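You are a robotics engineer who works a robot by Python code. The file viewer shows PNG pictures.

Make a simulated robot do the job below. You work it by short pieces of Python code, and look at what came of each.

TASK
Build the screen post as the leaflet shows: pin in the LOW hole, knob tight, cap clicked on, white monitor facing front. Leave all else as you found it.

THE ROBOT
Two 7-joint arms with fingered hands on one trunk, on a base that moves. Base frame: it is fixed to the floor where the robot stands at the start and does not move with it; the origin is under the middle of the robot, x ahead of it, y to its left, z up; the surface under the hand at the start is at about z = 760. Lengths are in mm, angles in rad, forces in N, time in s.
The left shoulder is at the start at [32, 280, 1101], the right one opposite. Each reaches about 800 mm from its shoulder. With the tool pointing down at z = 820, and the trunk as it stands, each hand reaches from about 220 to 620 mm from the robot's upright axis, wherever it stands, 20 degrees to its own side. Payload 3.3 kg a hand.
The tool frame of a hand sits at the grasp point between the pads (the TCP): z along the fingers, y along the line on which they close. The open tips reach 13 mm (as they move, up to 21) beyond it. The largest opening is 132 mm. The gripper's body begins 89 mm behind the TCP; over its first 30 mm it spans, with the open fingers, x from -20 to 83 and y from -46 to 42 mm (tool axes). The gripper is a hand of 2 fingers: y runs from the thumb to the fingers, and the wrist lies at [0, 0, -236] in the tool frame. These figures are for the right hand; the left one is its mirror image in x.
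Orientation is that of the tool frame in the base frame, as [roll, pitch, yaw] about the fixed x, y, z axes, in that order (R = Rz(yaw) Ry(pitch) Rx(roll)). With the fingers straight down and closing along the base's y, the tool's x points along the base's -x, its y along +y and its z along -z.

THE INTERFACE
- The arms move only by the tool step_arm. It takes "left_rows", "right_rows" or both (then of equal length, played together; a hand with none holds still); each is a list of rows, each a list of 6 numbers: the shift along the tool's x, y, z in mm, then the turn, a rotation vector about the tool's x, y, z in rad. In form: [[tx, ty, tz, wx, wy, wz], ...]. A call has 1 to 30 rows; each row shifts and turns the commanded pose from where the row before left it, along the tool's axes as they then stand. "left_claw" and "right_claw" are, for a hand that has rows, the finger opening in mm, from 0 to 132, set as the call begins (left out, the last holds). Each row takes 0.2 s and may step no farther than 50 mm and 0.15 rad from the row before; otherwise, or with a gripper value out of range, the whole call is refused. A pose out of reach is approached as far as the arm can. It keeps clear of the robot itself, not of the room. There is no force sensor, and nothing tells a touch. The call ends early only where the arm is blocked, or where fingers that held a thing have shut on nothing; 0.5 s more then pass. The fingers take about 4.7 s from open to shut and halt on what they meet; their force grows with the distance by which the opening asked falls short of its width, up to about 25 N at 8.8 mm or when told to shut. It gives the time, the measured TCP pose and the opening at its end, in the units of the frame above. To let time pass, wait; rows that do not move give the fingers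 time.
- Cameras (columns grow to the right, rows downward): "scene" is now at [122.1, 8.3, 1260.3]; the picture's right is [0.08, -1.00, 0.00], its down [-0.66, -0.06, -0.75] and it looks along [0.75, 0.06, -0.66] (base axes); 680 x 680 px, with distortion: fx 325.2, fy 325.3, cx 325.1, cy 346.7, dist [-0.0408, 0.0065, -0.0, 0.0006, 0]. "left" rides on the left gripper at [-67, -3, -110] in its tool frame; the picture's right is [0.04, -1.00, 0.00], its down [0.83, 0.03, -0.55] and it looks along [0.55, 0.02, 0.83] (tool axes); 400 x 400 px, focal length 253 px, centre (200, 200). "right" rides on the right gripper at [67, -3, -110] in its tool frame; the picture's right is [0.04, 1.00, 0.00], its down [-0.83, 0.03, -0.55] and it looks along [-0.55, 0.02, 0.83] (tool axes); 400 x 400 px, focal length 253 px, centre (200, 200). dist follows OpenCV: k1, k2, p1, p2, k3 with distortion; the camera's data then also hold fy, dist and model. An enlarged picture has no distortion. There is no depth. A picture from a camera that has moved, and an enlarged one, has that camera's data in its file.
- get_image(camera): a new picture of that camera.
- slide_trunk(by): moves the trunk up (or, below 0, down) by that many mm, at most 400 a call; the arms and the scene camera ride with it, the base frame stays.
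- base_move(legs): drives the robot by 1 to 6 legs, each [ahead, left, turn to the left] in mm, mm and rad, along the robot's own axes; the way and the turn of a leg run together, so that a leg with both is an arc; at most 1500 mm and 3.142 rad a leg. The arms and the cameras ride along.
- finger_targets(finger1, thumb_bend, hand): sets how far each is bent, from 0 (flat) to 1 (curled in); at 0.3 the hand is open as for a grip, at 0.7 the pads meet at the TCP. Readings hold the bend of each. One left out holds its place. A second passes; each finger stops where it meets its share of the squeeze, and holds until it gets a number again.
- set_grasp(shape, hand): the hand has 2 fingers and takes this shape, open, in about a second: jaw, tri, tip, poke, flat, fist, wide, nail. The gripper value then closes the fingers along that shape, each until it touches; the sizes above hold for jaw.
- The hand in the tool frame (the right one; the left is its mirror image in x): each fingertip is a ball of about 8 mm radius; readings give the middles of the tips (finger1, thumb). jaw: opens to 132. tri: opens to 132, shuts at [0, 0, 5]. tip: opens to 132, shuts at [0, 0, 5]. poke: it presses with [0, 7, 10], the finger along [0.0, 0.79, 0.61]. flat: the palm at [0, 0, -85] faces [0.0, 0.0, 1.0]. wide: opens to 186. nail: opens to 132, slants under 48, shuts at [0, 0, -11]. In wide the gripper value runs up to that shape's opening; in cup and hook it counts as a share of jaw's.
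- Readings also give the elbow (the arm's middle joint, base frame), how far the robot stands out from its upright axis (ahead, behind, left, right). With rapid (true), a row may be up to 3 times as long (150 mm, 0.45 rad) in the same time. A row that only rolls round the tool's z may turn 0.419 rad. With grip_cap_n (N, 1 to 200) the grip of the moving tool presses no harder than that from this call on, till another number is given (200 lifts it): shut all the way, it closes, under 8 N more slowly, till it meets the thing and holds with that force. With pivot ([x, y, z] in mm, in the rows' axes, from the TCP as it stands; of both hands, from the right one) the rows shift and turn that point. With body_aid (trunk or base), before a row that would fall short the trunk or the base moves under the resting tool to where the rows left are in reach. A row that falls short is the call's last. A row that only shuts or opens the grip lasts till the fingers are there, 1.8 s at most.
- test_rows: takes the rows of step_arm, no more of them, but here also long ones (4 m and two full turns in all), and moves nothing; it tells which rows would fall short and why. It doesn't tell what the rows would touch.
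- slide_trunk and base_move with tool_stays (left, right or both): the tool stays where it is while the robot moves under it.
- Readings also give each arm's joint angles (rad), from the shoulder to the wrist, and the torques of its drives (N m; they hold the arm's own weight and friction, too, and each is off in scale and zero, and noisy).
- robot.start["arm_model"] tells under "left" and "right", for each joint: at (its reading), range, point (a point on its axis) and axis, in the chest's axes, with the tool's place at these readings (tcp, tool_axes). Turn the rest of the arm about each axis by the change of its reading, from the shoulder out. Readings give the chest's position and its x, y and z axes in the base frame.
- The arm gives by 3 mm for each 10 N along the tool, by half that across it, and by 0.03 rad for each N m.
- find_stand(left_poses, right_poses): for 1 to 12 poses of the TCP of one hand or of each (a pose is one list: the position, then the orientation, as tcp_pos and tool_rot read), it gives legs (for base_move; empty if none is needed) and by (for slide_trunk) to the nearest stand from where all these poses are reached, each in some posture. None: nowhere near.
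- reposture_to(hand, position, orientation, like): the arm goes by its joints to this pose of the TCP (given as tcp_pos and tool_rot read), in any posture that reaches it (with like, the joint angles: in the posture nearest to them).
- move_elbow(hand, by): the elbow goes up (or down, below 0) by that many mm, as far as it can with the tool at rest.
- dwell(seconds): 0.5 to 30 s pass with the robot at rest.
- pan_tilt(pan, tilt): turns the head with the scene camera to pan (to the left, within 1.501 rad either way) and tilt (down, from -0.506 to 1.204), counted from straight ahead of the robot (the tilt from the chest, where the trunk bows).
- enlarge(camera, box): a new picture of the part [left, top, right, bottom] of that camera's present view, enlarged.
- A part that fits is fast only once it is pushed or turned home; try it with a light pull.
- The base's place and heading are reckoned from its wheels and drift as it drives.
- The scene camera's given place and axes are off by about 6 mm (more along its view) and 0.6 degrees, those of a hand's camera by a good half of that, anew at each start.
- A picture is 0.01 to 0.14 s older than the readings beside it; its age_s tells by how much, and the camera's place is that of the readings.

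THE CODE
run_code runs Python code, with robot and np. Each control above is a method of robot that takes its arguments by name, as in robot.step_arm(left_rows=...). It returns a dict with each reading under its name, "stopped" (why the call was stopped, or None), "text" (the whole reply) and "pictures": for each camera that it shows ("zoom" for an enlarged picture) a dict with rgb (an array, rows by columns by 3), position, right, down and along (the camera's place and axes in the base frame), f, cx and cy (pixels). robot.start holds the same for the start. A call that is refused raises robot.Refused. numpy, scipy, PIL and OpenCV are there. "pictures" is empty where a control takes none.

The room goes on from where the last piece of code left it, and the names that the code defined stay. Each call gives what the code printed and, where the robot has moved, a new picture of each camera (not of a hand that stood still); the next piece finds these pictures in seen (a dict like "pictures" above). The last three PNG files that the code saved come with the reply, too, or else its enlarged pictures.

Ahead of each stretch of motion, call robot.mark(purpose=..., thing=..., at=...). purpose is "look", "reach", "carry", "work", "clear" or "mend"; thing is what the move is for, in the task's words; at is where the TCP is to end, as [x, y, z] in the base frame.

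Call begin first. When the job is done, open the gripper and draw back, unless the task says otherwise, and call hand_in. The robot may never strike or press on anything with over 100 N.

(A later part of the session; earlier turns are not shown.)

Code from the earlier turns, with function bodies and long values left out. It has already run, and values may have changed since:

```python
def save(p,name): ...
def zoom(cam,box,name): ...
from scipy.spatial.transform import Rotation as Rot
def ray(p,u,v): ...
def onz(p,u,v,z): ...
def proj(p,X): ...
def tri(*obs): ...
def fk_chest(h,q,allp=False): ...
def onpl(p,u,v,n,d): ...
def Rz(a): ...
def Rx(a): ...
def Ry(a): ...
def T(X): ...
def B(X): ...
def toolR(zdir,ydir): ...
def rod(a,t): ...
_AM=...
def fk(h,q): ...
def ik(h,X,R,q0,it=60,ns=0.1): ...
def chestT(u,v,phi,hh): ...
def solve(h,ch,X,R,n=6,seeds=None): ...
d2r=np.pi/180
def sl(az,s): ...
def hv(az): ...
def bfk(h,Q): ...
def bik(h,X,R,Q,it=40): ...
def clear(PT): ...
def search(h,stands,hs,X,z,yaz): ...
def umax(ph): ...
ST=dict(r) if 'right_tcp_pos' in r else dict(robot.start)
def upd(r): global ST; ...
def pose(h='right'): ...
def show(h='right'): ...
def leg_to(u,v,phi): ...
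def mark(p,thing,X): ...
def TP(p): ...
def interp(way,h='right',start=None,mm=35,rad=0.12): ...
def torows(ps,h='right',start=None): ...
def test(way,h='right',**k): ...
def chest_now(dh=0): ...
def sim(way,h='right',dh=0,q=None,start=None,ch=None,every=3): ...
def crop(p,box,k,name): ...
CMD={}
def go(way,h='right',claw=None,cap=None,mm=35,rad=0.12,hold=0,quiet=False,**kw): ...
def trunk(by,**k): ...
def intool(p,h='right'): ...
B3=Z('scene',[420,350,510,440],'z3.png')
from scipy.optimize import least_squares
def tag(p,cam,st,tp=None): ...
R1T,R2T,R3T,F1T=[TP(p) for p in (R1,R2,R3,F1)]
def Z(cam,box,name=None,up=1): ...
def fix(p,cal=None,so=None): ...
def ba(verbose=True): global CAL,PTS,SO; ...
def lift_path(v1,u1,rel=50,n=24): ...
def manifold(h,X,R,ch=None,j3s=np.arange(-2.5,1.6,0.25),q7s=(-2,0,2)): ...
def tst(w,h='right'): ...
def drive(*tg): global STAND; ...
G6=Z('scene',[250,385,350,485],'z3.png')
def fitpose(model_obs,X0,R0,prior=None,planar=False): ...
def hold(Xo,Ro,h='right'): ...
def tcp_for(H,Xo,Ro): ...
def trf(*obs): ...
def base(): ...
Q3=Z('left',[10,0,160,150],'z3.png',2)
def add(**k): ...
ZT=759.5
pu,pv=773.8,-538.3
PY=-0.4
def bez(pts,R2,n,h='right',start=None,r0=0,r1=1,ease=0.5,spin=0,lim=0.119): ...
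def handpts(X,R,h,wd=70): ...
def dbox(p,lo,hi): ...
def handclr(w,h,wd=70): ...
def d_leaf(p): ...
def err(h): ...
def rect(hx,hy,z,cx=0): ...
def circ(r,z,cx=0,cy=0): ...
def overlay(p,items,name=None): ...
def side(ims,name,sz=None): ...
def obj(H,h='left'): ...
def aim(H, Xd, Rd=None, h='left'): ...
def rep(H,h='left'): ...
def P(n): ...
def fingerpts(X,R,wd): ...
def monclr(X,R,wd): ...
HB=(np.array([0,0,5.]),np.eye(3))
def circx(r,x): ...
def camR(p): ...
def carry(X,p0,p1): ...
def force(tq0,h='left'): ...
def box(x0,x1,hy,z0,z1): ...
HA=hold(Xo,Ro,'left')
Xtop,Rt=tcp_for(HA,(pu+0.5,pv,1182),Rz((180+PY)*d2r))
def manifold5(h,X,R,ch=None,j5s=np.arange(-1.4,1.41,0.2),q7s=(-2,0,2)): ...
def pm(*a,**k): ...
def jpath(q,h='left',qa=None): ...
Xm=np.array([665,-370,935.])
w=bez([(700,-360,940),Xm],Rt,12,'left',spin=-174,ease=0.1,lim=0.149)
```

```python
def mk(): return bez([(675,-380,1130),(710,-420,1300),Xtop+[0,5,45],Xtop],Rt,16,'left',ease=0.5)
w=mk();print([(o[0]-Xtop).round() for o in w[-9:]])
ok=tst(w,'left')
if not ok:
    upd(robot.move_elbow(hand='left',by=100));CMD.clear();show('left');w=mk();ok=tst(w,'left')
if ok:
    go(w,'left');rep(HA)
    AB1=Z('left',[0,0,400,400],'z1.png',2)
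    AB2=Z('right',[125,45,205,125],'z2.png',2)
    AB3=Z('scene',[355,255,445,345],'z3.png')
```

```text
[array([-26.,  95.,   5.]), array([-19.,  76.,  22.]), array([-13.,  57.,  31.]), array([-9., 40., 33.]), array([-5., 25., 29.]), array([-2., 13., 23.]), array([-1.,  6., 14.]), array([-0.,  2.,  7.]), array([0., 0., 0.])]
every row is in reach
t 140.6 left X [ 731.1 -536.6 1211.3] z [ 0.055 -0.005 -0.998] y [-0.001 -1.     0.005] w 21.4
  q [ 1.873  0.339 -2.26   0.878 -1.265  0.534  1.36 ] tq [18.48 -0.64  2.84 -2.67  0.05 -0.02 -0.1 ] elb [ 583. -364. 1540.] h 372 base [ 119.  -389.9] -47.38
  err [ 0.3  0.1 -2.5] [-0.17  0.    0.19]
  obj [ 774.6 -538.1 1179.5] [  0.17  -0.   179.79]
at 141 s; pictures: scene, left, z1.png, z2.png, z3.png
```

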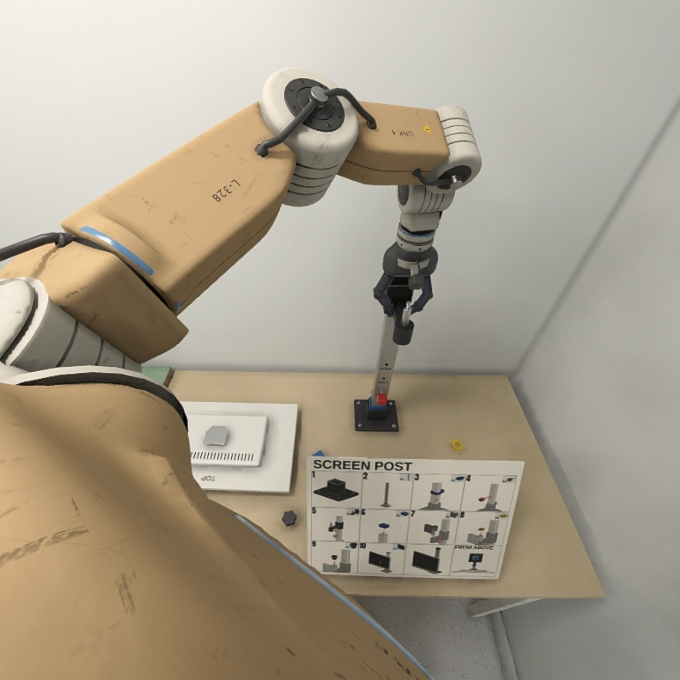

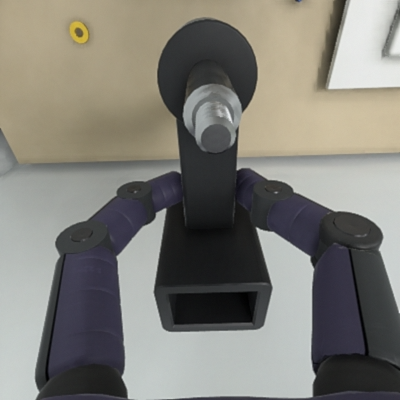

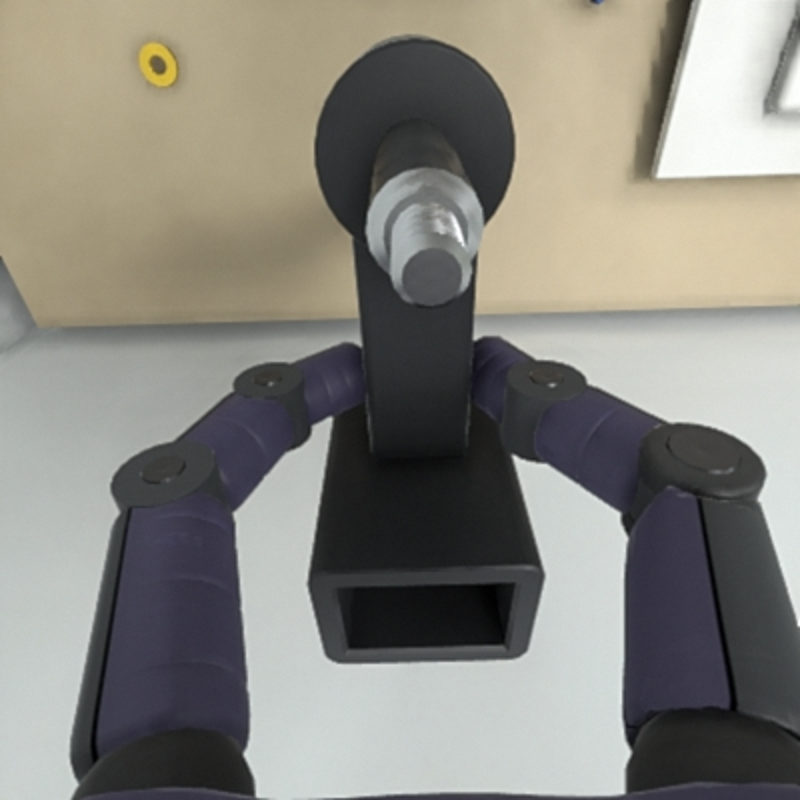

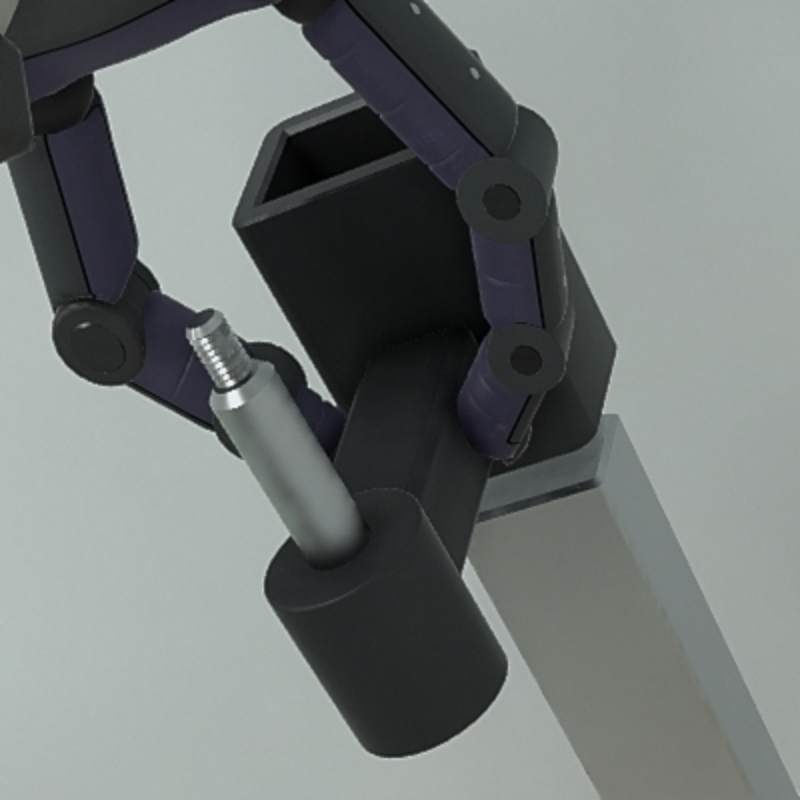

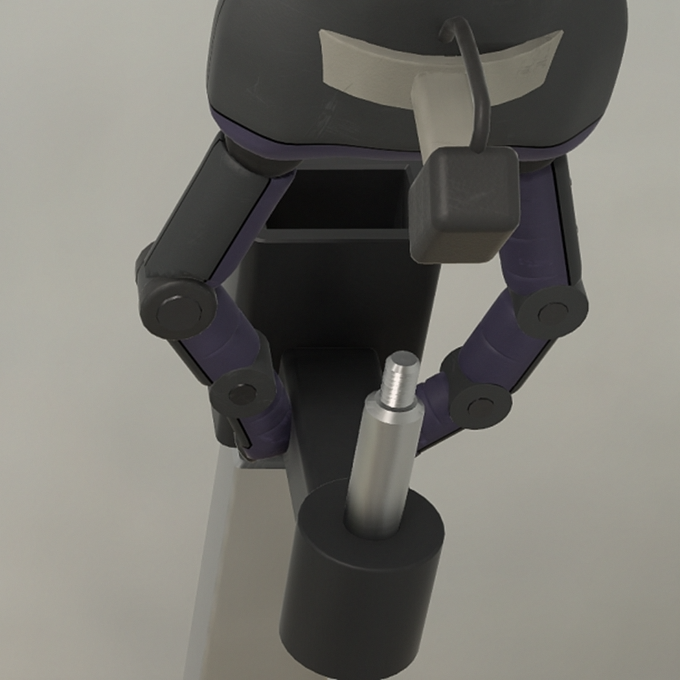

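```python
from scipy.ndimage import map_coordinates,gaussian_filter
def edgepts(p,a,b,n=7,rng_=7):
    im=np.asarray(p['rgb']).astype(float);a=np.array(a,float);b=np.array(b,float);t=(b-a)/np.linalg.norm(b-a);nn=np.array([-t[1],t[0]]);s_=np.arange(-rng_,rng_+.01,.25);out=[]
    for k in np.linspace(0,1,n):
        c=a+(b-a)*k;g=0
        for ch in range(3):
            pr=np.mean([map_coordinates(im[...,ch],[(c+j*t)[1]+s_*nn[1],(c+j*t)[0]+s_*nn[0]],order=1) for j in range(-3,4)],0)
            g=g+np.gradient(gaussian_filter(pr,3))**2
        out.append(c+nn*s_[np.argmax(g)])
    return np.array(out)
def fit2(pts,edges,X0,R0,planar=False,prior=None,np_=0):
    # pts: (model,p,u,v); edges: (A,B,r,p,pixA,pixB) line or cylinder outline
    E=[]
    for A,B_,r,p,a,b in edges:
        q=fix(p);E.append((np.array(A,float),np.array(B_,float),r,q['position'],np.array([ray(q,*x)[1] for x in edgepts(p,a,b)])))
    F={id(p):fix(p) for _,p,_,_ in pts}
    def ed(X,R,e):
        A,B_,r,o,D=e;n=np.cross(D,R@(B_-A));n/=np.linalg.norm(n,axis=1)[:,None];return n@(X+R@A-o)
    def sgn(e):
        A,B_,r,o,D=e;n=np.cross(D[3],R0@(B_-A));c=np.array(CEN(A,B_));return np.sign(n@(X0+R0@c-o))
    sg=[sgn(e) for e in E]
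    def res(x,split=False):
        X=X0+x[:3];R=Rot.from_rotvec(x[3:]).as_matrix()@R0;r=[]
        for m,p,u,v in pts:
            q=F[id(p)];Y=X+R@np.array(m,float);r.append((proj(q,Y)-[u,v])*((Y-q['position'])@q['along'])/q['f'])
        r2=[(ed(X,R,e)-s_*e[2]) for e,s_ in zip(E,sg)]
        if split:return r,r2
        return np.concatenate(r+[k*0.5 for k in r2]+([x[3:5]*1e3] if planar else [])+([np.array(prior(X,R))] if prior else []))
    o=least_squares(res,np.zeros(6),x_scale=[1,1,1,.01,.01,.01],loss='soft_l1',f_scale=0.5);x=o.x;X=X0+x[:3];R=Rot.from_rotvec(x[3:]).as_matrix()@R0
    r,r2=res(x,True);print('fit',X.round(1),'tilt',(x[3:]/d2r).round(2),'yaw',round(Rot.from_matrix(R).as_euler('xyz',degrees=True)[2],2),'\n pts',np.round(r,1).tolist(),'\n edges',[round(float(k.mean()),1) for k in r2]);return X,R
CEN=lambda A,B_:(A if (A[1]==0 and B_[1]==0) else (0,0,A[2]))
def vc(x,y,r,p,a,b): return ((x,y,0),(x,y,50),r,p,a,b)
# arm frame: +x toward stud (front), +y = right side (-v)
pts=[((96,0,87.6),AB1,431.5,277),((96,0,87.6),AB2,203,319),((96,0,87.6),AB3,402,358),((14.7,20.7,70),AB1,335,586),((14.7,-20.7,70),AB1,517,583),((-14.7,20.7,70),AB1,346,647),((-14.7,-20.7,70),AB1,505,645),((-14.7,-20.7,70),AB2,286,138),((14.7,-20.7,70),AB2,255,206),((-14.7,20.7,70),AB3,406,170)]
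edges=[vc(16.5,-22.5,4,AB2,(240,238),(335,400)),vc(-16.5,22.5,4,AB2,(565,238),(612,338)),vc(96,0,17.5,AB2,(272,604),(358,738)),vc(96,0,17.5,AB2,(424,508),(502,652)),
 vc(96,0,17.5,AB3,(296,530),(280,620)),vc(96,0,17.5,AB3,(442,548),(421,640)),vc(16.5,22.5,4,AB3,(438,275),(421,350)),vc(16.5,22.5,4,AB1,(329,440),(310,570)),vc(16.5,-22.5,4,AB1,(515,465),(541,562))]
Xo,Ro=fit2(pts,edges,*(obj(HA)[0],Rz((180+PY)*d2r)))
pp_=[((-13.4,-19.4,-2),AB2,603,485),((13.4,-19.6,-2),AB2,618,414),((-13.6,19.6,-2),AB3,233,468)]
pe=[vc(-12,18,2,AB2,(472,570),(590,785)),vc(12,-18,2,AB2,(625,428),(790,780)),vc(12,18,2,AB3,(218,455),(184,670))]
Xq,Rq=fit2(pp_,pe,np.array([pu,pv,1170]),Rz(PY*d2r),planar=True,prior=lambda X,R:[Rot.from_matrix(R).as_euler('xyz',degrees=True)[2]-PY])
it=[(Xo,Ro,box(-20.5,20.5,26.5,0,70)+[circ(17.5,0,96),circ(17.5,40,96)],'yellow'),(Xq,Rq,[rect(14,20,-2)],'red')]
side([overlay(AB2,it).crop((180,60,680,780)),overlay(AB3,it).crop((160,130,500,680))],'z1.png')
```

```text
fit [ 774.1 -538.1 1179.8] tilt [-0.45  1.33 -0.07] yaw 179.52 
 pts [[0.0, -0.1], [-0.0, -0.7], [0.5, 0.4], [0.2, -0.6], [0.3, -0.9], [0.7, 0.0], [0.4, -0.4], [0.3, -1.8], [0.4, -0.7], [0.2, -0.3]] 
 edges [0.1, 0.5, 0.3, -0.6, 0.4, -0.3, 0.3, -0.3, -0.6]
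fit [ 775.8 -538.7 1168.1] tilt [ 0.    0.   -0.14] yaw -0.54 
 pts [[-0.5, -0.1], [-0.1, -0.0], [0.2, 0.6]] 
 edges [0.2, 0.1, -0.2]
at 141 s; pictures: z1.png
```

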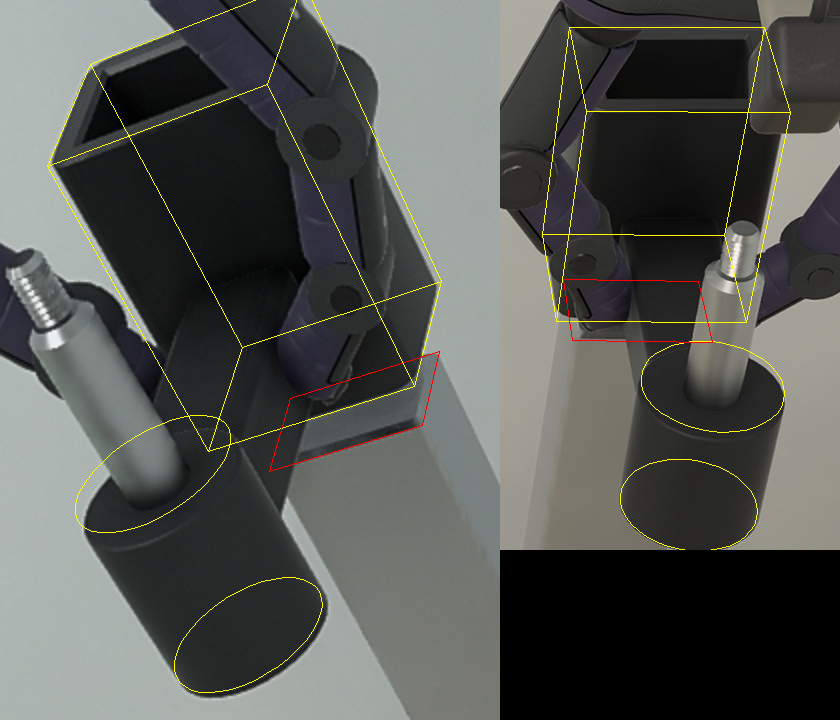

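```python
Ro2=Rot.from_rotvec(np.array([-0.45,0.5,-0.07])*d2r).as_matrix()@Rz((180+PY)*d2r)
HA=hold(Xo+[0.4,0,0],Ro2,'left');RA_=Rz((180+PY)*d2r)
mark('carry','arm',Xtop+[0,0,-70])
go([(*aim(HA,[775.4,-538.7,1173],RA_),4),(*aim(HA,[775.4,-538.7,1158],RA_),3)],'left');rep(HA)
AB4=Z('right',[125,45,205,125],'z2.png',2)
```

```text
t 142.3 left X [ 731.7 -536.8 1189.3] z [ 0.06   0.003 -0.998] y [-0.004 -1.    -0.004] w 21.4
  q [ 1.822  0.333 -2.255  0.869 -1.237  0.499  1.372] tq [17.87 -0.24  3.22 -2.4   0.03 -0.17 -0.01] elb [ 584. -367. 1524.] h 372 base [ 119.  -389.9] -47.38
  err [ 0.3  0.8 -2.4] [-0.15  0.22 -0.03]
  obj [ 775.3 -538.2 1158. ] [ -0.02  -0.21 179.39]
at 142 s; pictures: scene, left, z2.png
```

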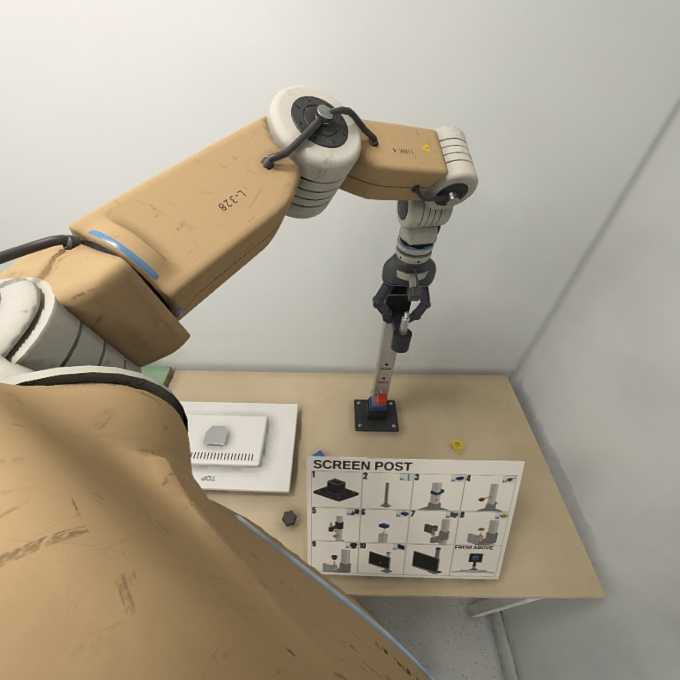

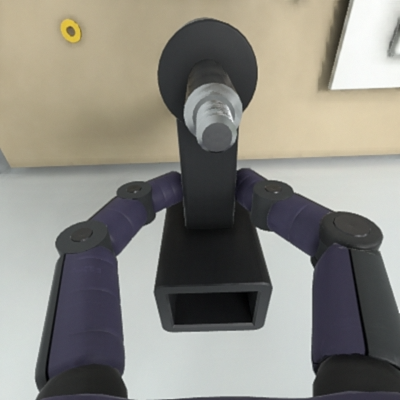

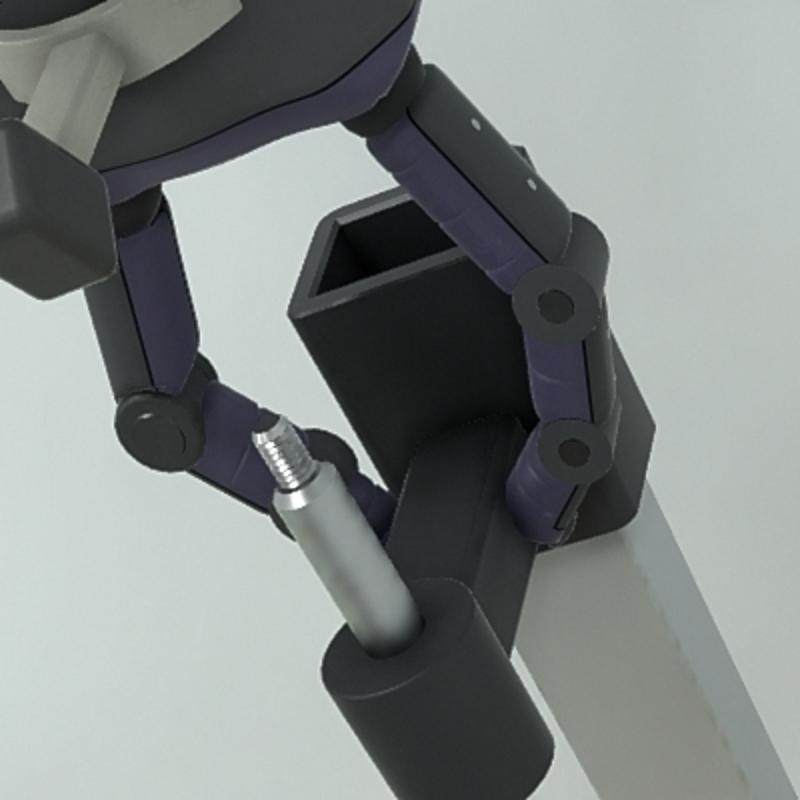

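```python
Xc,Rcm=CMD['left'];ball=Xc+5*Rcm[:,2];Rl=Rot.from_rotvec(hv(PY+90)*-13*d2r).as_matrix()@Rcm;print(Rl[:,2])
def at(dz,R,du=0): return ball+[du,0,dz]-5*R[:,2]
w=[(at(-60,Rcm,-0.2),Rcm,12)]+[(at(-60-12*i,R,-0.3),R,20) for i in (1,2,3,4) for R in [Rot.from_rotvec(hv(PY+90)*-13*d2r*i/4).as_matrix()@Rcm]]
w2=[(at(-228,Rl,-1.2),Rl,20),(at(-247,Rl,-1.3),Rl,5)]
handclr(w+w2,'left',22)
mark('carry','arm',w2[-1][0])
if tst(w+w2,'left'):
    go(w,'left');print(ST['left_fingertips'])
    if np.abs(err('left')).max()<4 and not ST['stopped']:
        go(w2,'left');rep(HB)
    AB5=Z('right',[150,100,250,200],'z2.png',2)
```

```text
[ 0.287  0.004 -0.958]
{'leaf': (97, 19), 'post': (13, 10), 'mon': (231, 19), 'table': (170, 19)}
every row is in reach
t 145.5 left X [ 731.8 -536.8 1080.8] z [ 0.28   0.007 -0.96 ] y [-0.002 -1.    -0.008] w 21.5
  q [ 1.6    0.374 -2.18   1.084 -1.056  0.005  1.602] tq [16.79 -0.19  3.21 -1.07 -0.07 -0.6  -0.02] elb [ 591. -358. 1466.] h 372 base [ 119.  -389.9] -47.38
  err [ 1.8  0.8 -2.7] [0.17 0.38 0.03]
[[0.1, 18.7, 4.1], [0.1, -18.2, 5.1]]
t 148.3 left X [ 728.4 -538.3  942.2] z [ 0.286  0.    -0.958] y [-0.002 -1.    -0.001] w 21.5
  q [ 1.129  0.042 -2.423  0.255 -0.757  0.305  1.506] tq [16.36 -0.59  0.22 -2.94  0.41 -0.57 -0.11] elb [ 506. -405. 1332.] h 373 base [ 119.  -389.9] -47.38
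  err [-0.6 -0.7 -2.3] [-0.27  0.04  0.01]
  obj [ 729.8 -538.3  937.4] [-179.97  -16.62   -0.11]
at 148 s; pictures: scene, left, z2.png
```

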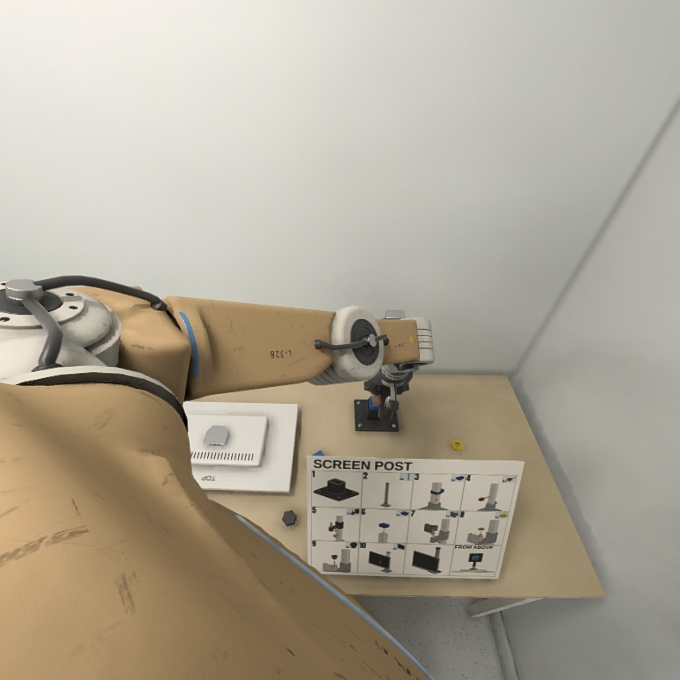

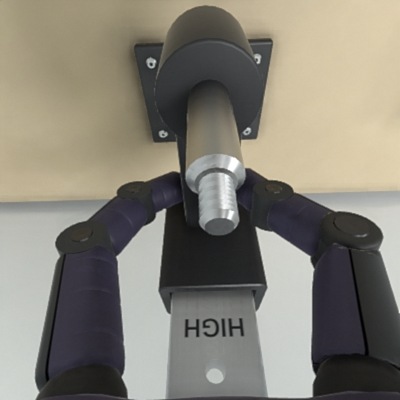

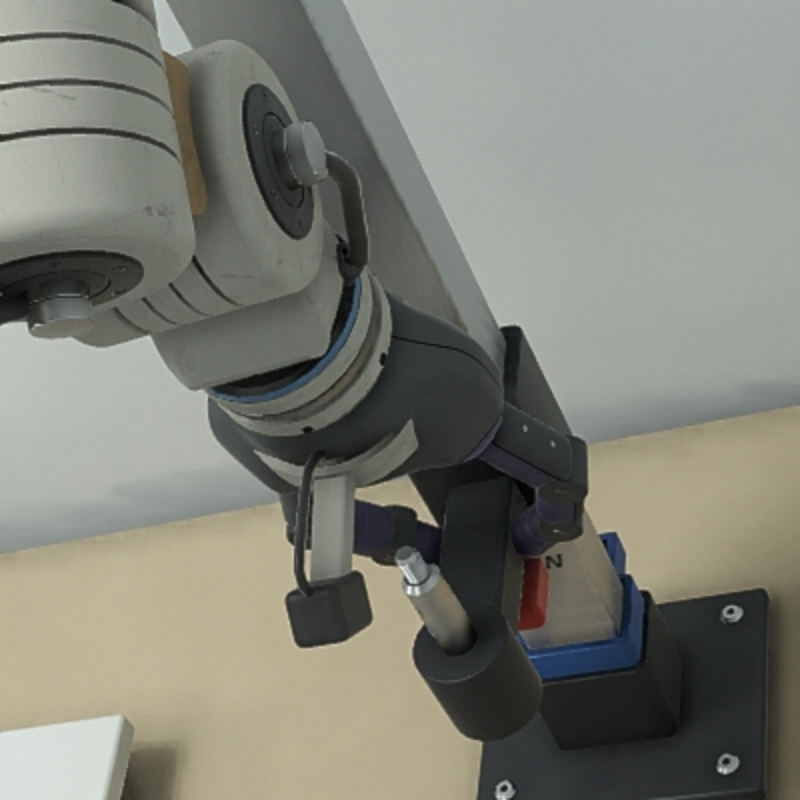

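```python
Xc,Rcm=CMD['left']
mark('clear','arm',Xc+[-14,0,50])
go([(Xc,Rcm)],'left',claw=52,quiet=True)
AB6=Z('left',[0,0,400,400],'z1.png',2);AB7=Z('right',[150,100,250,200],'z2.png',2)
print(trf((Q3,551,532),(G6,290,575),(R1T,170,117)),trf((Q3,542,416),(G6,374,487),(R1T,129,151),(B3,349,620)))
for zc in (777.5,):
    cs=np.array([onz(fix(Q3),*uv,zc) for uv in ((541,414),(628,419),(632,542),(550,533))]);print(cs,cs.mean(0),[ (np.linalg.norm(cs[i]-cs[i-1]).round(1),(np.arctan2(*(cs[i]-cs[i-1])[1::-1])/d2r).round(1)) for i in range(4)])
```

```text
err [ 1.7 -1.  -2.5] [-0.16  0.04  0.04]
(array([ 624.295, -334.956,  773.95 ]), [0.5, 0.9, 0.5]) (array([ 649.346, -372.801,  776.972]), [0.2, 0.8, 0.4, 0.4])
[[ 649.78  -373.188  777.5  ]
 [ 622.025 -394.512  777.5  ]
 [ 595.514 -354.579  777.5  ]
 [ 623.853 -335.114  777.5  ]] [ 622.793 -364.349  777.5  ] [(np.float64(46.1), np.float64(-55.7)), (np.float64(35.0), np.float64(-142.5)), (np.float64(47.9), np.float64(123.6)), (np.float64(34.4), np.float64(34.5))]
at 150 s; pictures: scene, left, z1.png, z2.png
```

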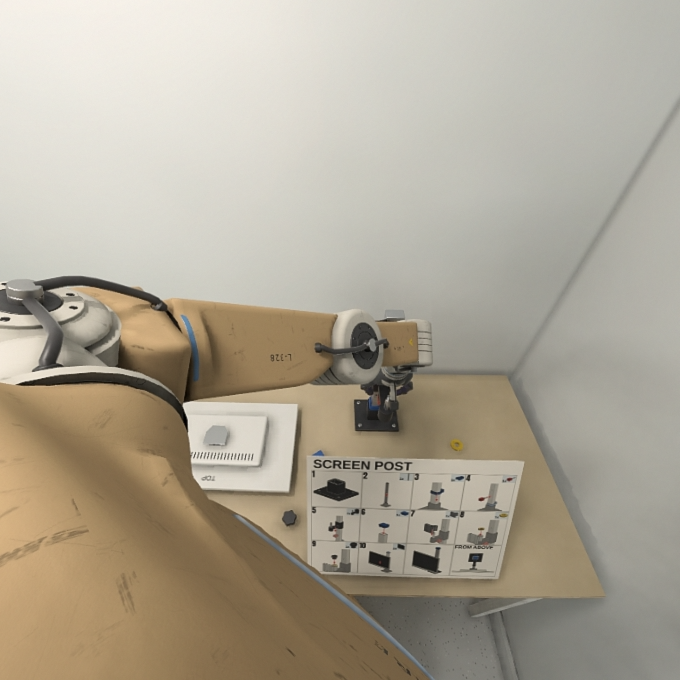

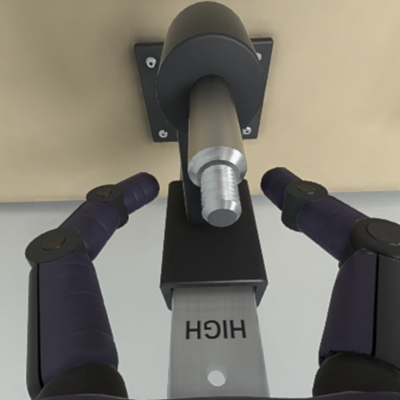

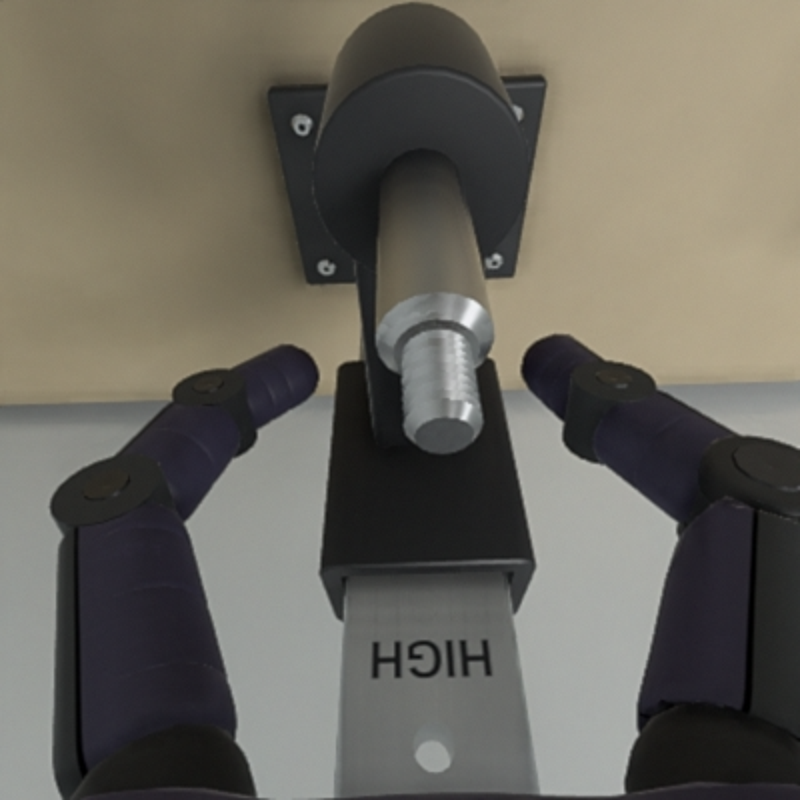

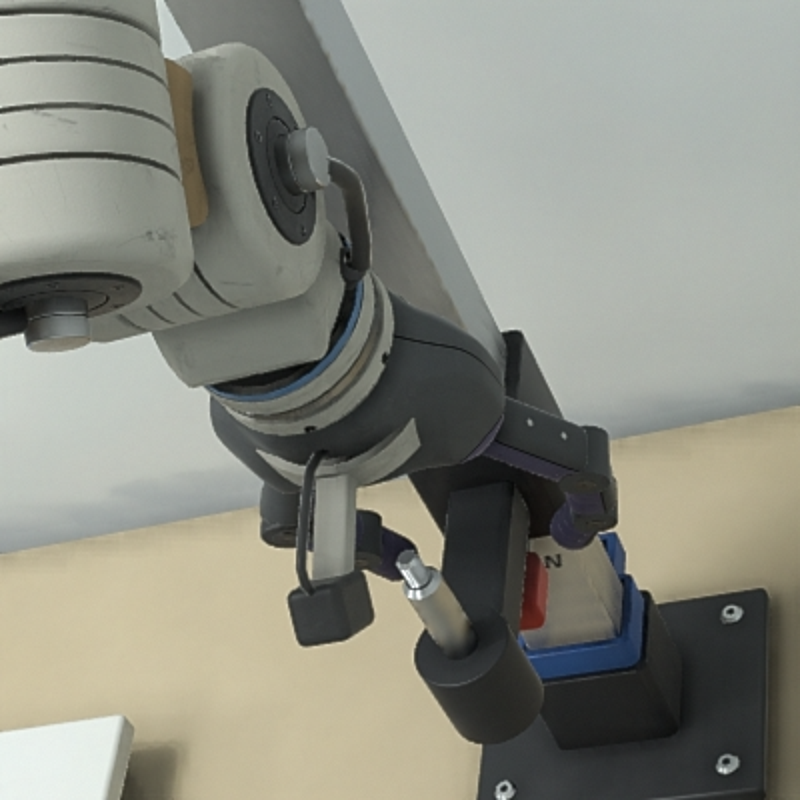

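```python
Ccap=np.array([622.8,-364.3,ZT]);caz=124.5
Rk=toolR(sl(caz-180,20),hv(caz+90));pk=Ccap+[0,0,12];Gk=pk-5*Rk[:,2];print(Rk[:,0])
pm('left',Gk,Rk,ch=chest_now(-70));print()
pm('left',(pu,pv,1195),Rz((90+PY-caz)*d2r)@Rk)
Xc,Rcm=CMD['left']
w1=bez([Xc+[-8,0,35],Xc+[-14,8,72]],Rcm,4,'left',ease=0)
w2=bez([(705,-450,1060),(640,-370,1000),Gk+[0,0,125]],Rk,12,'left',start=w1[-1][:2],ease=0.2)
handclr(w1+w2,'left',52);sim(w1+w2,'left');tst(w1+w2,'left')
```

```text
[ 0.532 -0.774  0.342]
    [ 0.89  0.79 -2.25  1.32 -0.   -0.35  0.33] [ 587. -204. 1252.] [ 586. -271. 1063.] 36
    [ 0.52  0.88 -1.56  1.31 -0.2  -0.38 -0.06] [ 560. -152. 1225.] [ 584. -262. 1060.] 36
    [ 0.1   0.76 -0.75  1.29 -0.4  -0.48 -0.52] [ 504. -119. 1183.] [ 578. -250. 1052.] 36
    [-0.05 -0.04  0.61  1.29 -0.4  -0.94 -1.97] [ 348. -219. 1112.] [ 522. -256. 1020.] 32
    [ 0.08 -0.21  0.88  1.31 -0.2  -1.01 -2.43] [ 336. -272. 1117.] [ 511. -281. 1020.] 17
    [ 0.21 -0.31  1.09  1.32 -0.   -1.03 -2.82] [ 340. -313. 1128.] [ 511. -304. 1026.] -5
    [ 0.6  -0.35  1.64  1.29  0.4  -0.94  2.62] [ 391. -382. 1170.] [ 542. -334. 1047.] -14

    [ 1.92  0.59 -2.51  1.06 -0.6   0.64 -0.  ] [ 612. -293. 1539.] [ 732. -438. 1470.] 379
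    [ 1.85  0.62 -2.31  1.   -0.8   0.59 -0.16] [ 616. -291. 1525.] [ 736. -443. 1475.] 379
    [ 1.76  0.64 -2.08  0.91 -1.    0.5  -0.33] [ 618. -293. 1509.] [ 742. -446. 1479.] 379
    [ 1.66  0.63 -1.79  0.78 -1.2   0.36 -0.52] [ 617. -299. 1491.] [ 753. -446. 1484.] 379
    [ 1.55  0.58 -1.38  0.56 -1.4   0.08 -0.77] [ 613. -314. 1474.] [ 770. -437. 1485.] 379
    [ 1.11  0.17  0.08  0.78  1.2  -1.88  2.62] [ 558. -378. 1372.] [ 716. -496. 1409.] 282
    [ 1.04  0.17  0.11  0.91  1.   -1.9   2.81] [ 553. -372. 1354.] [ 711. -485. 1403.] 264
    [ 1.    0.16  0.17  1.    0.8  -1.9   2.98] [ 549. -369. 1342.] [ 708. -475. 1399.] 251
    [ 1.24  0.14  0.2   0.56  1.4  -1.72  2.37] [ 562. -391. 1407.] [ 724. -507. 1424.] 317
    [ 0.95  0.13  0.31  1.1   0.4  -1.89 -2.99] [ 540. -368. 1328.] [ 708. -455. 1393.] 237
    [ 0.94  0.11  0.39  1.13  0.2  -1.89 -2.85] [ 537. -369. 1326.] [ 710. -446. 1390.] 234
    [ 0.94  0.1   0.46  1.14 -0.   -1.89 -2.7 ] [ 536. -370. 1325.] [ 714. -438. 1387.] 233
    [ 0.95  0.09  0.54  1.13 -0.2  -1.89 -2.56] [ 536. -372. 1327.] [ 718. -430. 1384.] 235
    [ 0.97  0.08  0.61  1.1  -0.4  -1.89 -2.41] [ 538. -373. 1330.] [ 724. -423. 1381.] 238
    [ 1.16  0.3   0.65  0.56 -1.4  -1.72 -1.49] [ 589. -337. 1387.] [ 780. -396. 1383.] 303
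    [ 0.99  0.09  0.68  1.06 -0.6  -1.9  -2.26] [ 541. -373. 1336.] [ 732. -417. 1378.] 244
    [ 1.02  0.1   0.74  1.   -0.8  -1.9  -2.11] [ 547. -371. 1343.] [ 740. -411. 1376.] 252
    [ 1.06  0.13  0.79  0.91 -1.   -1.9  -1.94] [ 556. -367. 1352.] [ 751. -406. 1374.] 262
    [ 1.1   0.18  0.8   0.78 -1.2  -1.88 -1.75] [ 568. -358. 1365.] [ 763. -402. 1374.] 276
    [1.68 0.17 1.99 0.56 1.4  0.08 1.65] [ 583. -373. 1495.] [ 775. -428. 1481.] 379
    [1.79 0.17 2.32 0.78 1.2  0.36 1.4 ] [ 580. -373. 1518.] [ 770. -412. 1471.] 379
    [1.87 0.2  2.53 0.91 1.   0.5  1.2 ] [ 580. -367. 1536.] [ 763. -406. 1465.] 379
{'leaf': (49, 14), 'post': (18, 0), 'mon': (65, 15), 'table': (127, 15)}
0 [ 725. -537.  962.] [ 1.17  0.13 -2.01  0.36 -0.91  0.    1.23] e0.0 elb [ 527. -400. 1350.] clr 145
3 [ 715. -530. 1016.] [ 1.22  0.4  -1.58  0.86 -1.16 -0.42  1.24] e0.0 elb [ 580. -348. 1379.] clr 173
6 [ 700. -475. 1031.] [ 1.22  0.71 -1.62  1.4  -1.15 -0.5   1.22] e0.0 elb [ 614. -265. 1392.] clr 174
9 [ 671. -419. 1012.] [ 1.07  0.96 -1.58  1.71 -0.97 -0.6   0.93] e0.0 elb [ 614. -186. 1384.] clr 142
12 [ 641. -379.  963.] [ 0.75  1.09 -1.48  1.76 -0.62 -0.62  0.41] e0.0 elb [ 593. -131. 1359.] clr 88
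15 [ 622. -363.  901.] [ 0.5   1.03 -1.4   1.58 -0.35 -0.5  -0.04] e0.0 elb [ 570. -120. 1324.] clr 48
every row is in reach
at 150 s; pictures: scene
```

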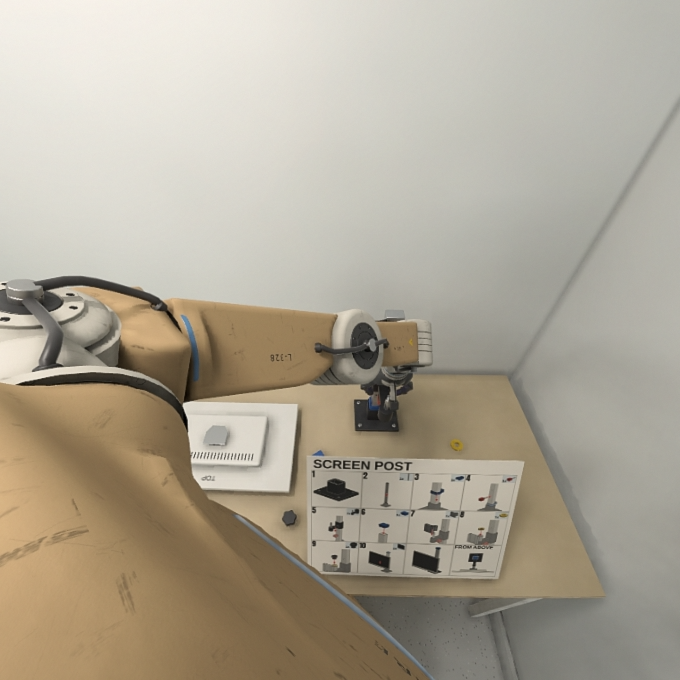

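```python
w2=bez([(705,-440,1065),(630,-365,990),Gk+[0,0,55]],Rk,13,'left',start=w1[-1][:2],ease=0.25,r1=0.85)
handclr(w1+w2+[(Gk,Rk)],'left',52);sim(w1+w2+[(Gk,Rk)],'left',every=6)
mark('reach','cap',Gk)
if tst(w1+w2+[(Gk,Rk)],'left'):
    go(w1+w2,'left')
    AC1=Z('left',[120,10,300,190],'z1.png',2)
    AC2=Z('scene',[340,335,440,435],'z2.png');AC3=Z('right',[165,120,255,210],'z3.png',2)
```

```text
{'leaf': (34, 17), 'post': (18, 0), 'mon': (-3, 18), 'table': (2, 18)}
0 [ 725. -537.  962.] [ 1.17  0.13 -2.01  0.36 -0.91  0.    1.23] e0.0 elb [ 527. -400. 1350.] clr 145
6 [ 702. -476. 1031.] [ 1.22  0.72 -1.61  1.39 -1.14 -0.49  1.2 ] e0.0 elb [ 614. -264. 1392.] clr 175
12 [ 642. -381.  946.] [ 0.71  1.06 -1.48  1.69 -0.55 -0.57  0.28] e0.0 elb [ 590. -134. 1350.] clr 79
18 [ 622. -363.  776.] [ 0.36  0.59 -1.32  0.78 -0.17 -0.16 -0.31] e0.0 elb [ 507. -192. 1237.] clr 35
every row is in reach
t 154.2 left X [ 623.6 -363.3  829.5] z [ 0.197 -0.284 -0.938] y [-0.825 -0.565 -0.002] w 53.3
  q [ 0.677  0.815 -1.899  1.237 -0.073 -0.328  0.113] tq [ 8.    4.83  2.26  1.47  0.42 -0.15 -0.03] elb [ 571. -177. 1296.] h 372 base [ 119.  -389.9] -47.38
  err [ 1.7 -0.4 -1.7] [-0.11 -0.24 -0.08]
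at 154 s; pictures: scene, left, z1.png, z2.png, z3.png
```

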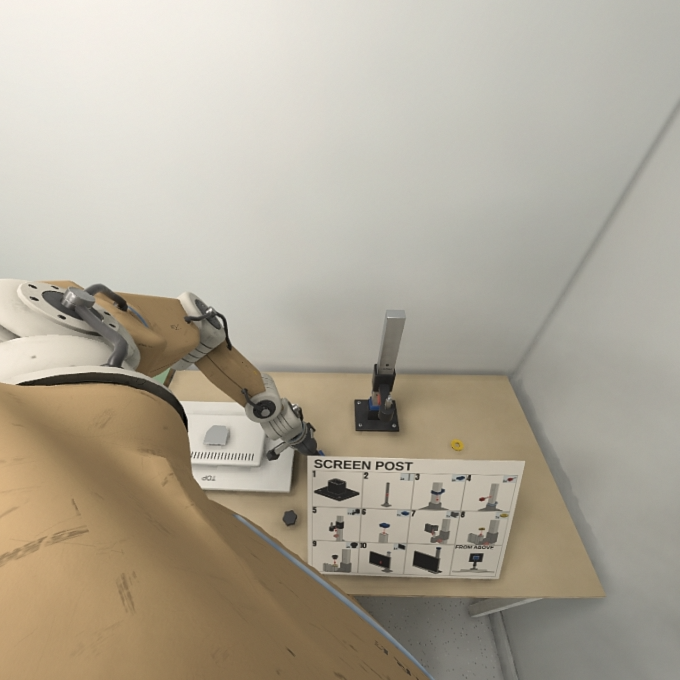

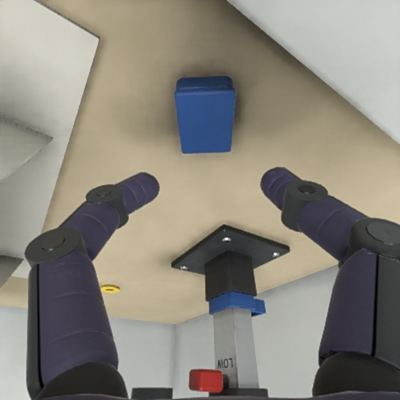

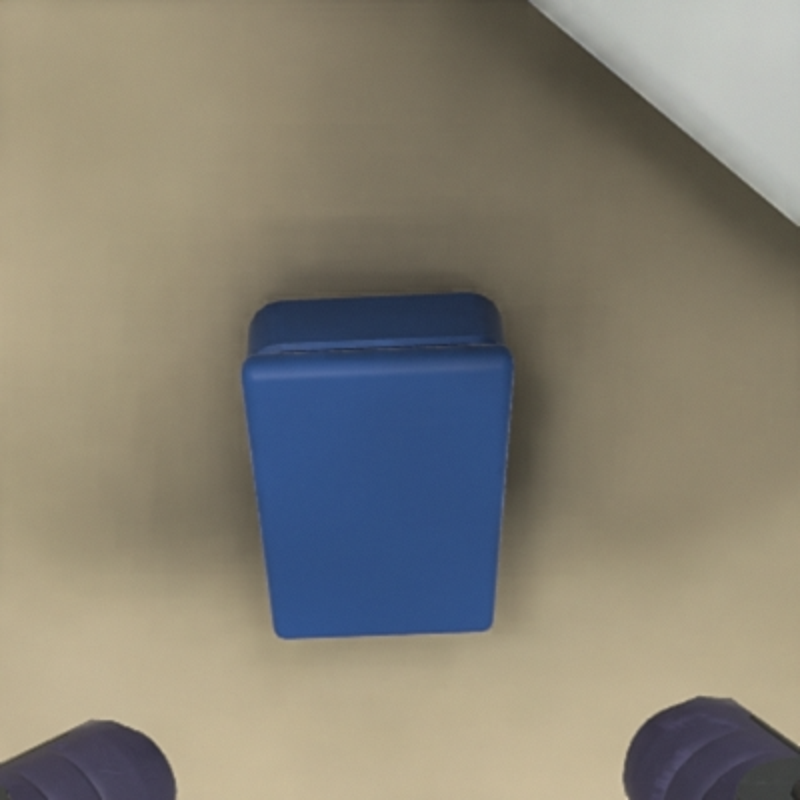

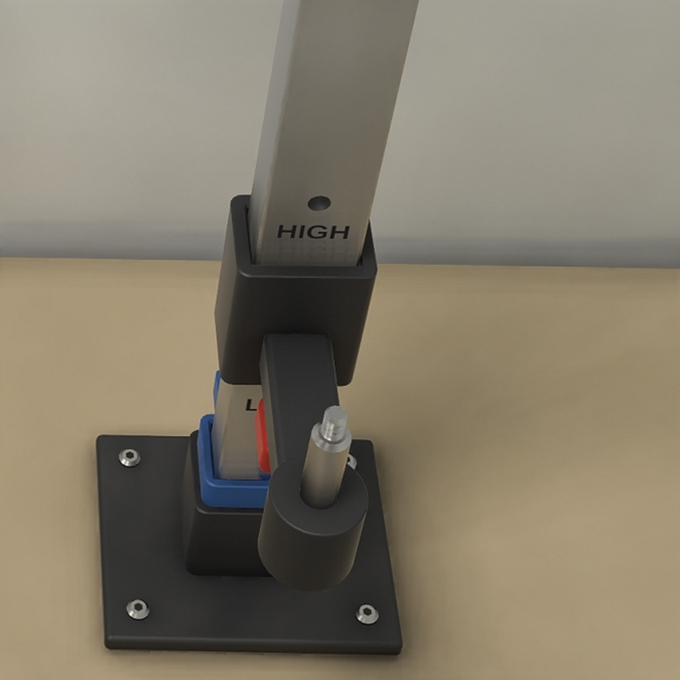

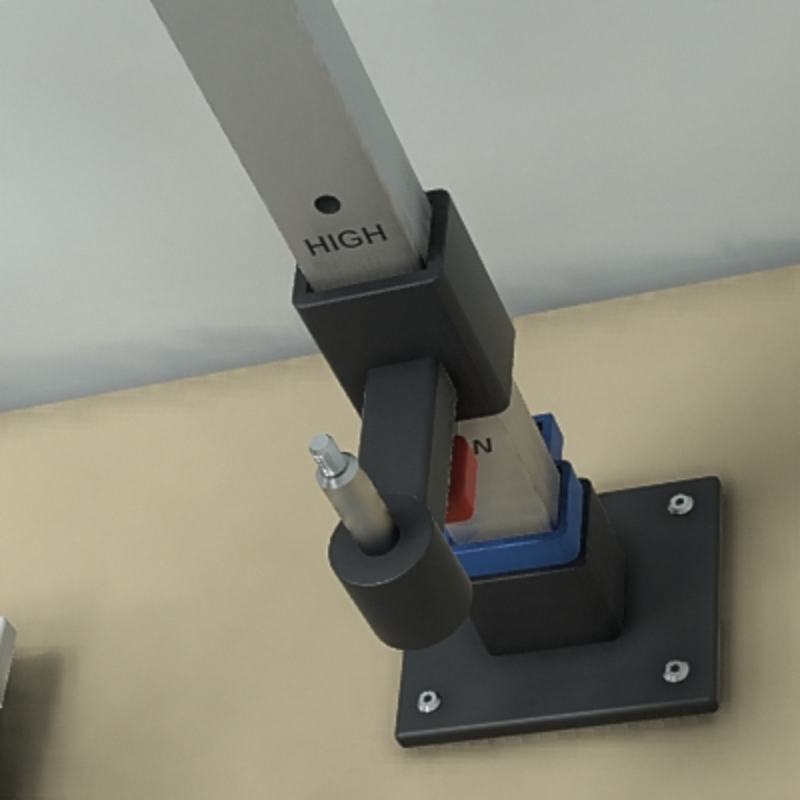

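```python
STUD=trf((AC2,336,412),(AC3,320,441),(AB6,444,434));print('stud',STUD)
f_=fix(AC1);print(trf((Q3,550,533),(AC1,514,352)),trf((Q3,541,414),(AC1,493,631)),trf((Q3,628,419),(AC1,275,639)),trf((Q3,632,542),(AC1,241,366)))
cs=np.array([onz(f_,*uv,775.5) for uv in ((241,366),(514,352),(493,631),(275,639))]);print(cs,cs.mean(0),[ (np.linalg.norm(cs[i]-cs[i-1]).round(1),(np.arctan2(*(cs[i]-cs[i-1])[1::-1])/d2r).round(1)) for i in range(4)])
print('skirt bottom',onz(f_,375,297,ZT))
Ccap=np.r_[cs.mean(0)[:2],ZT];d=(cs[0]+cs[1]-cs[2]-cs[3]);caz=np.arctan2(d[1],d[0])/d2r;print(caz)
Rk=toolR(sl(caz-180,20),hv(caz+90));pk=Ccap+[0,0,12];print(monclr(pk-5*Rk[:,2],Rk,50))
Xc,Rcm=aim(HB,pk,Rk)
go(bez([Xc],Rcm,5,'left'),'left',claw=48);rep(HB)
AC4=Z('left',[120,100,300,280],'z1.png',2)
```

```text
stud (array([ 677.453, -537.763,  998.075]), [1.2, 1.0, 0.2])
(array([ 623.891, -334.281,  774.913]), [0.3, 0.3]) (array([ 650.06 , -372.518,  775.186]), [0.1, 0.1]) (array([ 622.327, -393.454,  773.467]), [0.1, 0.1]) (array([ 595.544, -353.829,  775.214]), [0.1, 0.1])
[[ 595.356 -353.687  775.5  ]
 [ 623.356 -334.127  775.5  ]
 [ 649.766 -372.324  775.5  ]
 [ 621.312 -391.782  775.5  ]] [ 622.448 -362.98   775.5  ] [(np.float64(46.1), np.float64(124.3)), (np.float64(34.2), np.float64(34.9)), (np.float64(46.4), np.float64(-55.3)), (np.float64(34.5), np.float64(-145.6))]
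skirt bottom [ 609.7 -344.2  759.5]
124.46561937242832
9.5
t 155.6 left X [ 619.2 -361.7  776.3] z [ 0.191 -0.286 -0.939] y [-0.827 -0.562  0.002] w 47.0
  q [ 0.553  0.613 -1.88   0.843 -0.01  -0.152  0.115] tq [ 7.22  4.79  1.53  0.36  0.51 -0.1   0.01] elb [ 530. -208. 1257.] h 372 base [ 119.1 -389.9] -47.38
  err [-0.6 -0.6 -1.6] [-0.28 -0.19 -0.35]
  obj [ 620.1 -363.2  771.6] [179.85 -20.11 -55.75]
at 156 s; pictures: scene, left, z1.png
```

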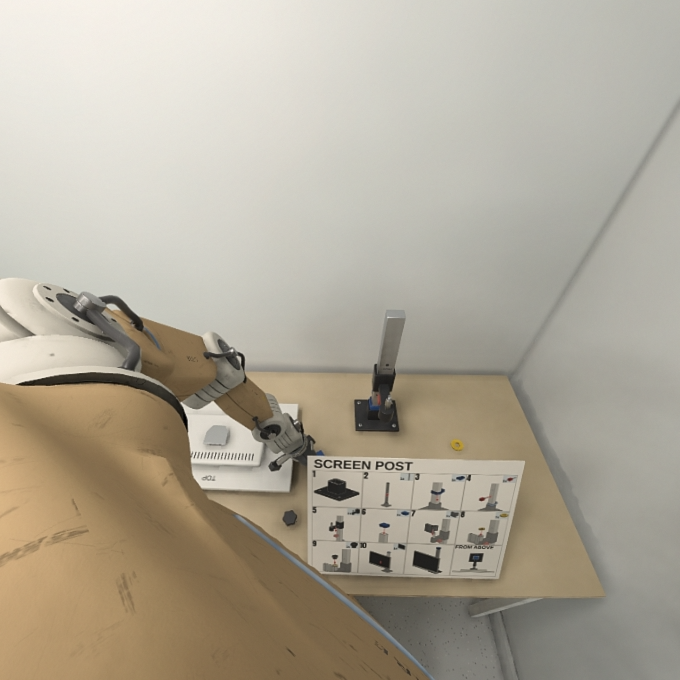

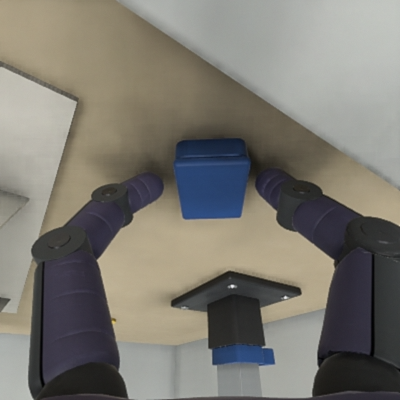

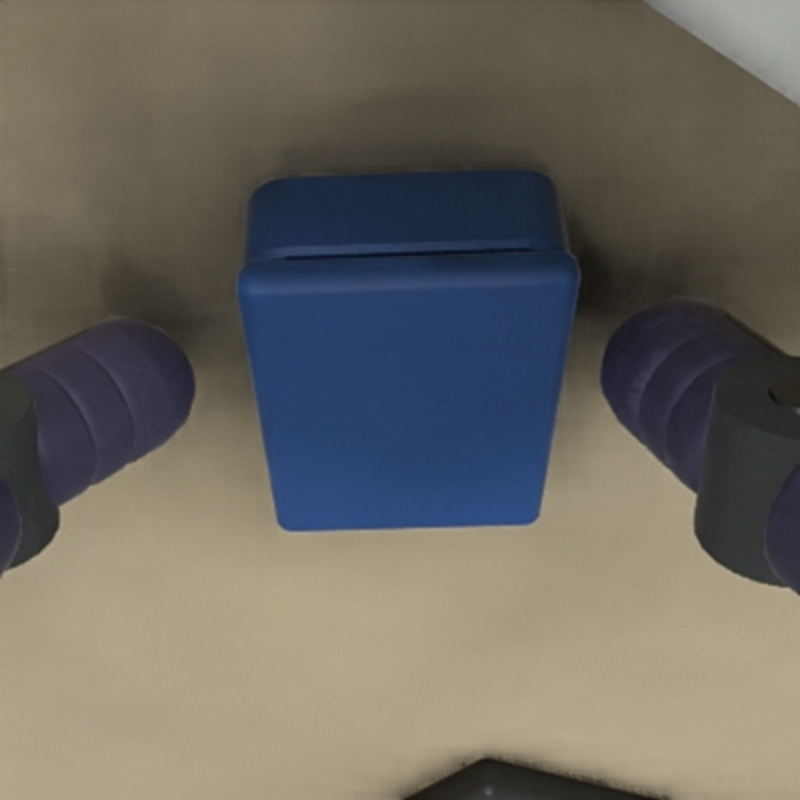

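```python
go([aim(HB,pk+[-0.5,0.3,0])],'left',claw=0,hold=3,quiet=True);print(ST['left_gripper_width'],ST['left_fingertips'])
AC5=Z('left',[120,100,300,280],'z3.png',2)
HK=hold(Ccap,Rz((caz-90)*d2r),'left')
Xtop,Rt=tcp_for(HK,(774,-538.5,1181),Rz(PY*d2r))
X=CMD['left'][0]
w=bez([X+[5,0,200],(690,-380,1200),(745,-440,1290),Xtop+[0,5,45],Xtop],Rt,20,'left',ease=0.6,r0=0.15,r1=0.9)
handclr(w,'left',34);print([(o[0]-Xtop).round() for o in w[-9:]])
mark('carry','cap',Xtop)
if 28<ST['left_gripper_width']<37 and tst(w,'left'):
    go(w,'left');rep(HK)
    AD1=Z('left',[120,100,300,280],'z1.png',2)
    AD2=Z('right',[145,55,215,125],None,2);AD3=Z('scene',[360,272,430,342])
    side([overlay(AD2,[]).resize((800,800)),overlay(AD3,[])],'z2.png')
```

```text
err [ 0.6 -0.4 -2.5] [-0.22 -0.28 -0.31]
29.8 [[-0.6, 23.4, 5.1], [-0.1, -22.0, 4.8]]
{'leaf': (37, 0), 'post': (10, 21), 'mon': (7, 0), 'table': (25, 0)}
[array([-29.,  65.,  36.]), array([-21.,  50.,  39.]), array([-14.,  36.,  38.]), array([-8., 24., 33.]), array([-5., 15., 26.]), array([-2.,  8., 19.]), array([-1.,  3., 11.]), array([-0.,  1.,  5.]), array([0., 0., 0.])]
every row is in reach
t 162.4 left X [ 774.7 -537.8 1195.3] z [ 0.    -0.346 -0.938] y [-1.     0.009 -0.003] w 29.8
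  q [ 1.71   0.674 -1.869  0.906 -1.14   0.379 -0.431] tq [14.99 -0.58  3.84 -0.75  0.62  0.15 -0.12] elb [ 620. -283. 1498.] h 371 base [ 119.  -389.9] -47.38
  err [-0.2 -0.9 -1.5] [-0.12 -0.22  0.11]
  obj [ 773.9 -539.5 1179.5] [-0.12 -0.22 -0.29]
at 162 s; pictures: scene, left, z3.png, z1.png, z2.png
```

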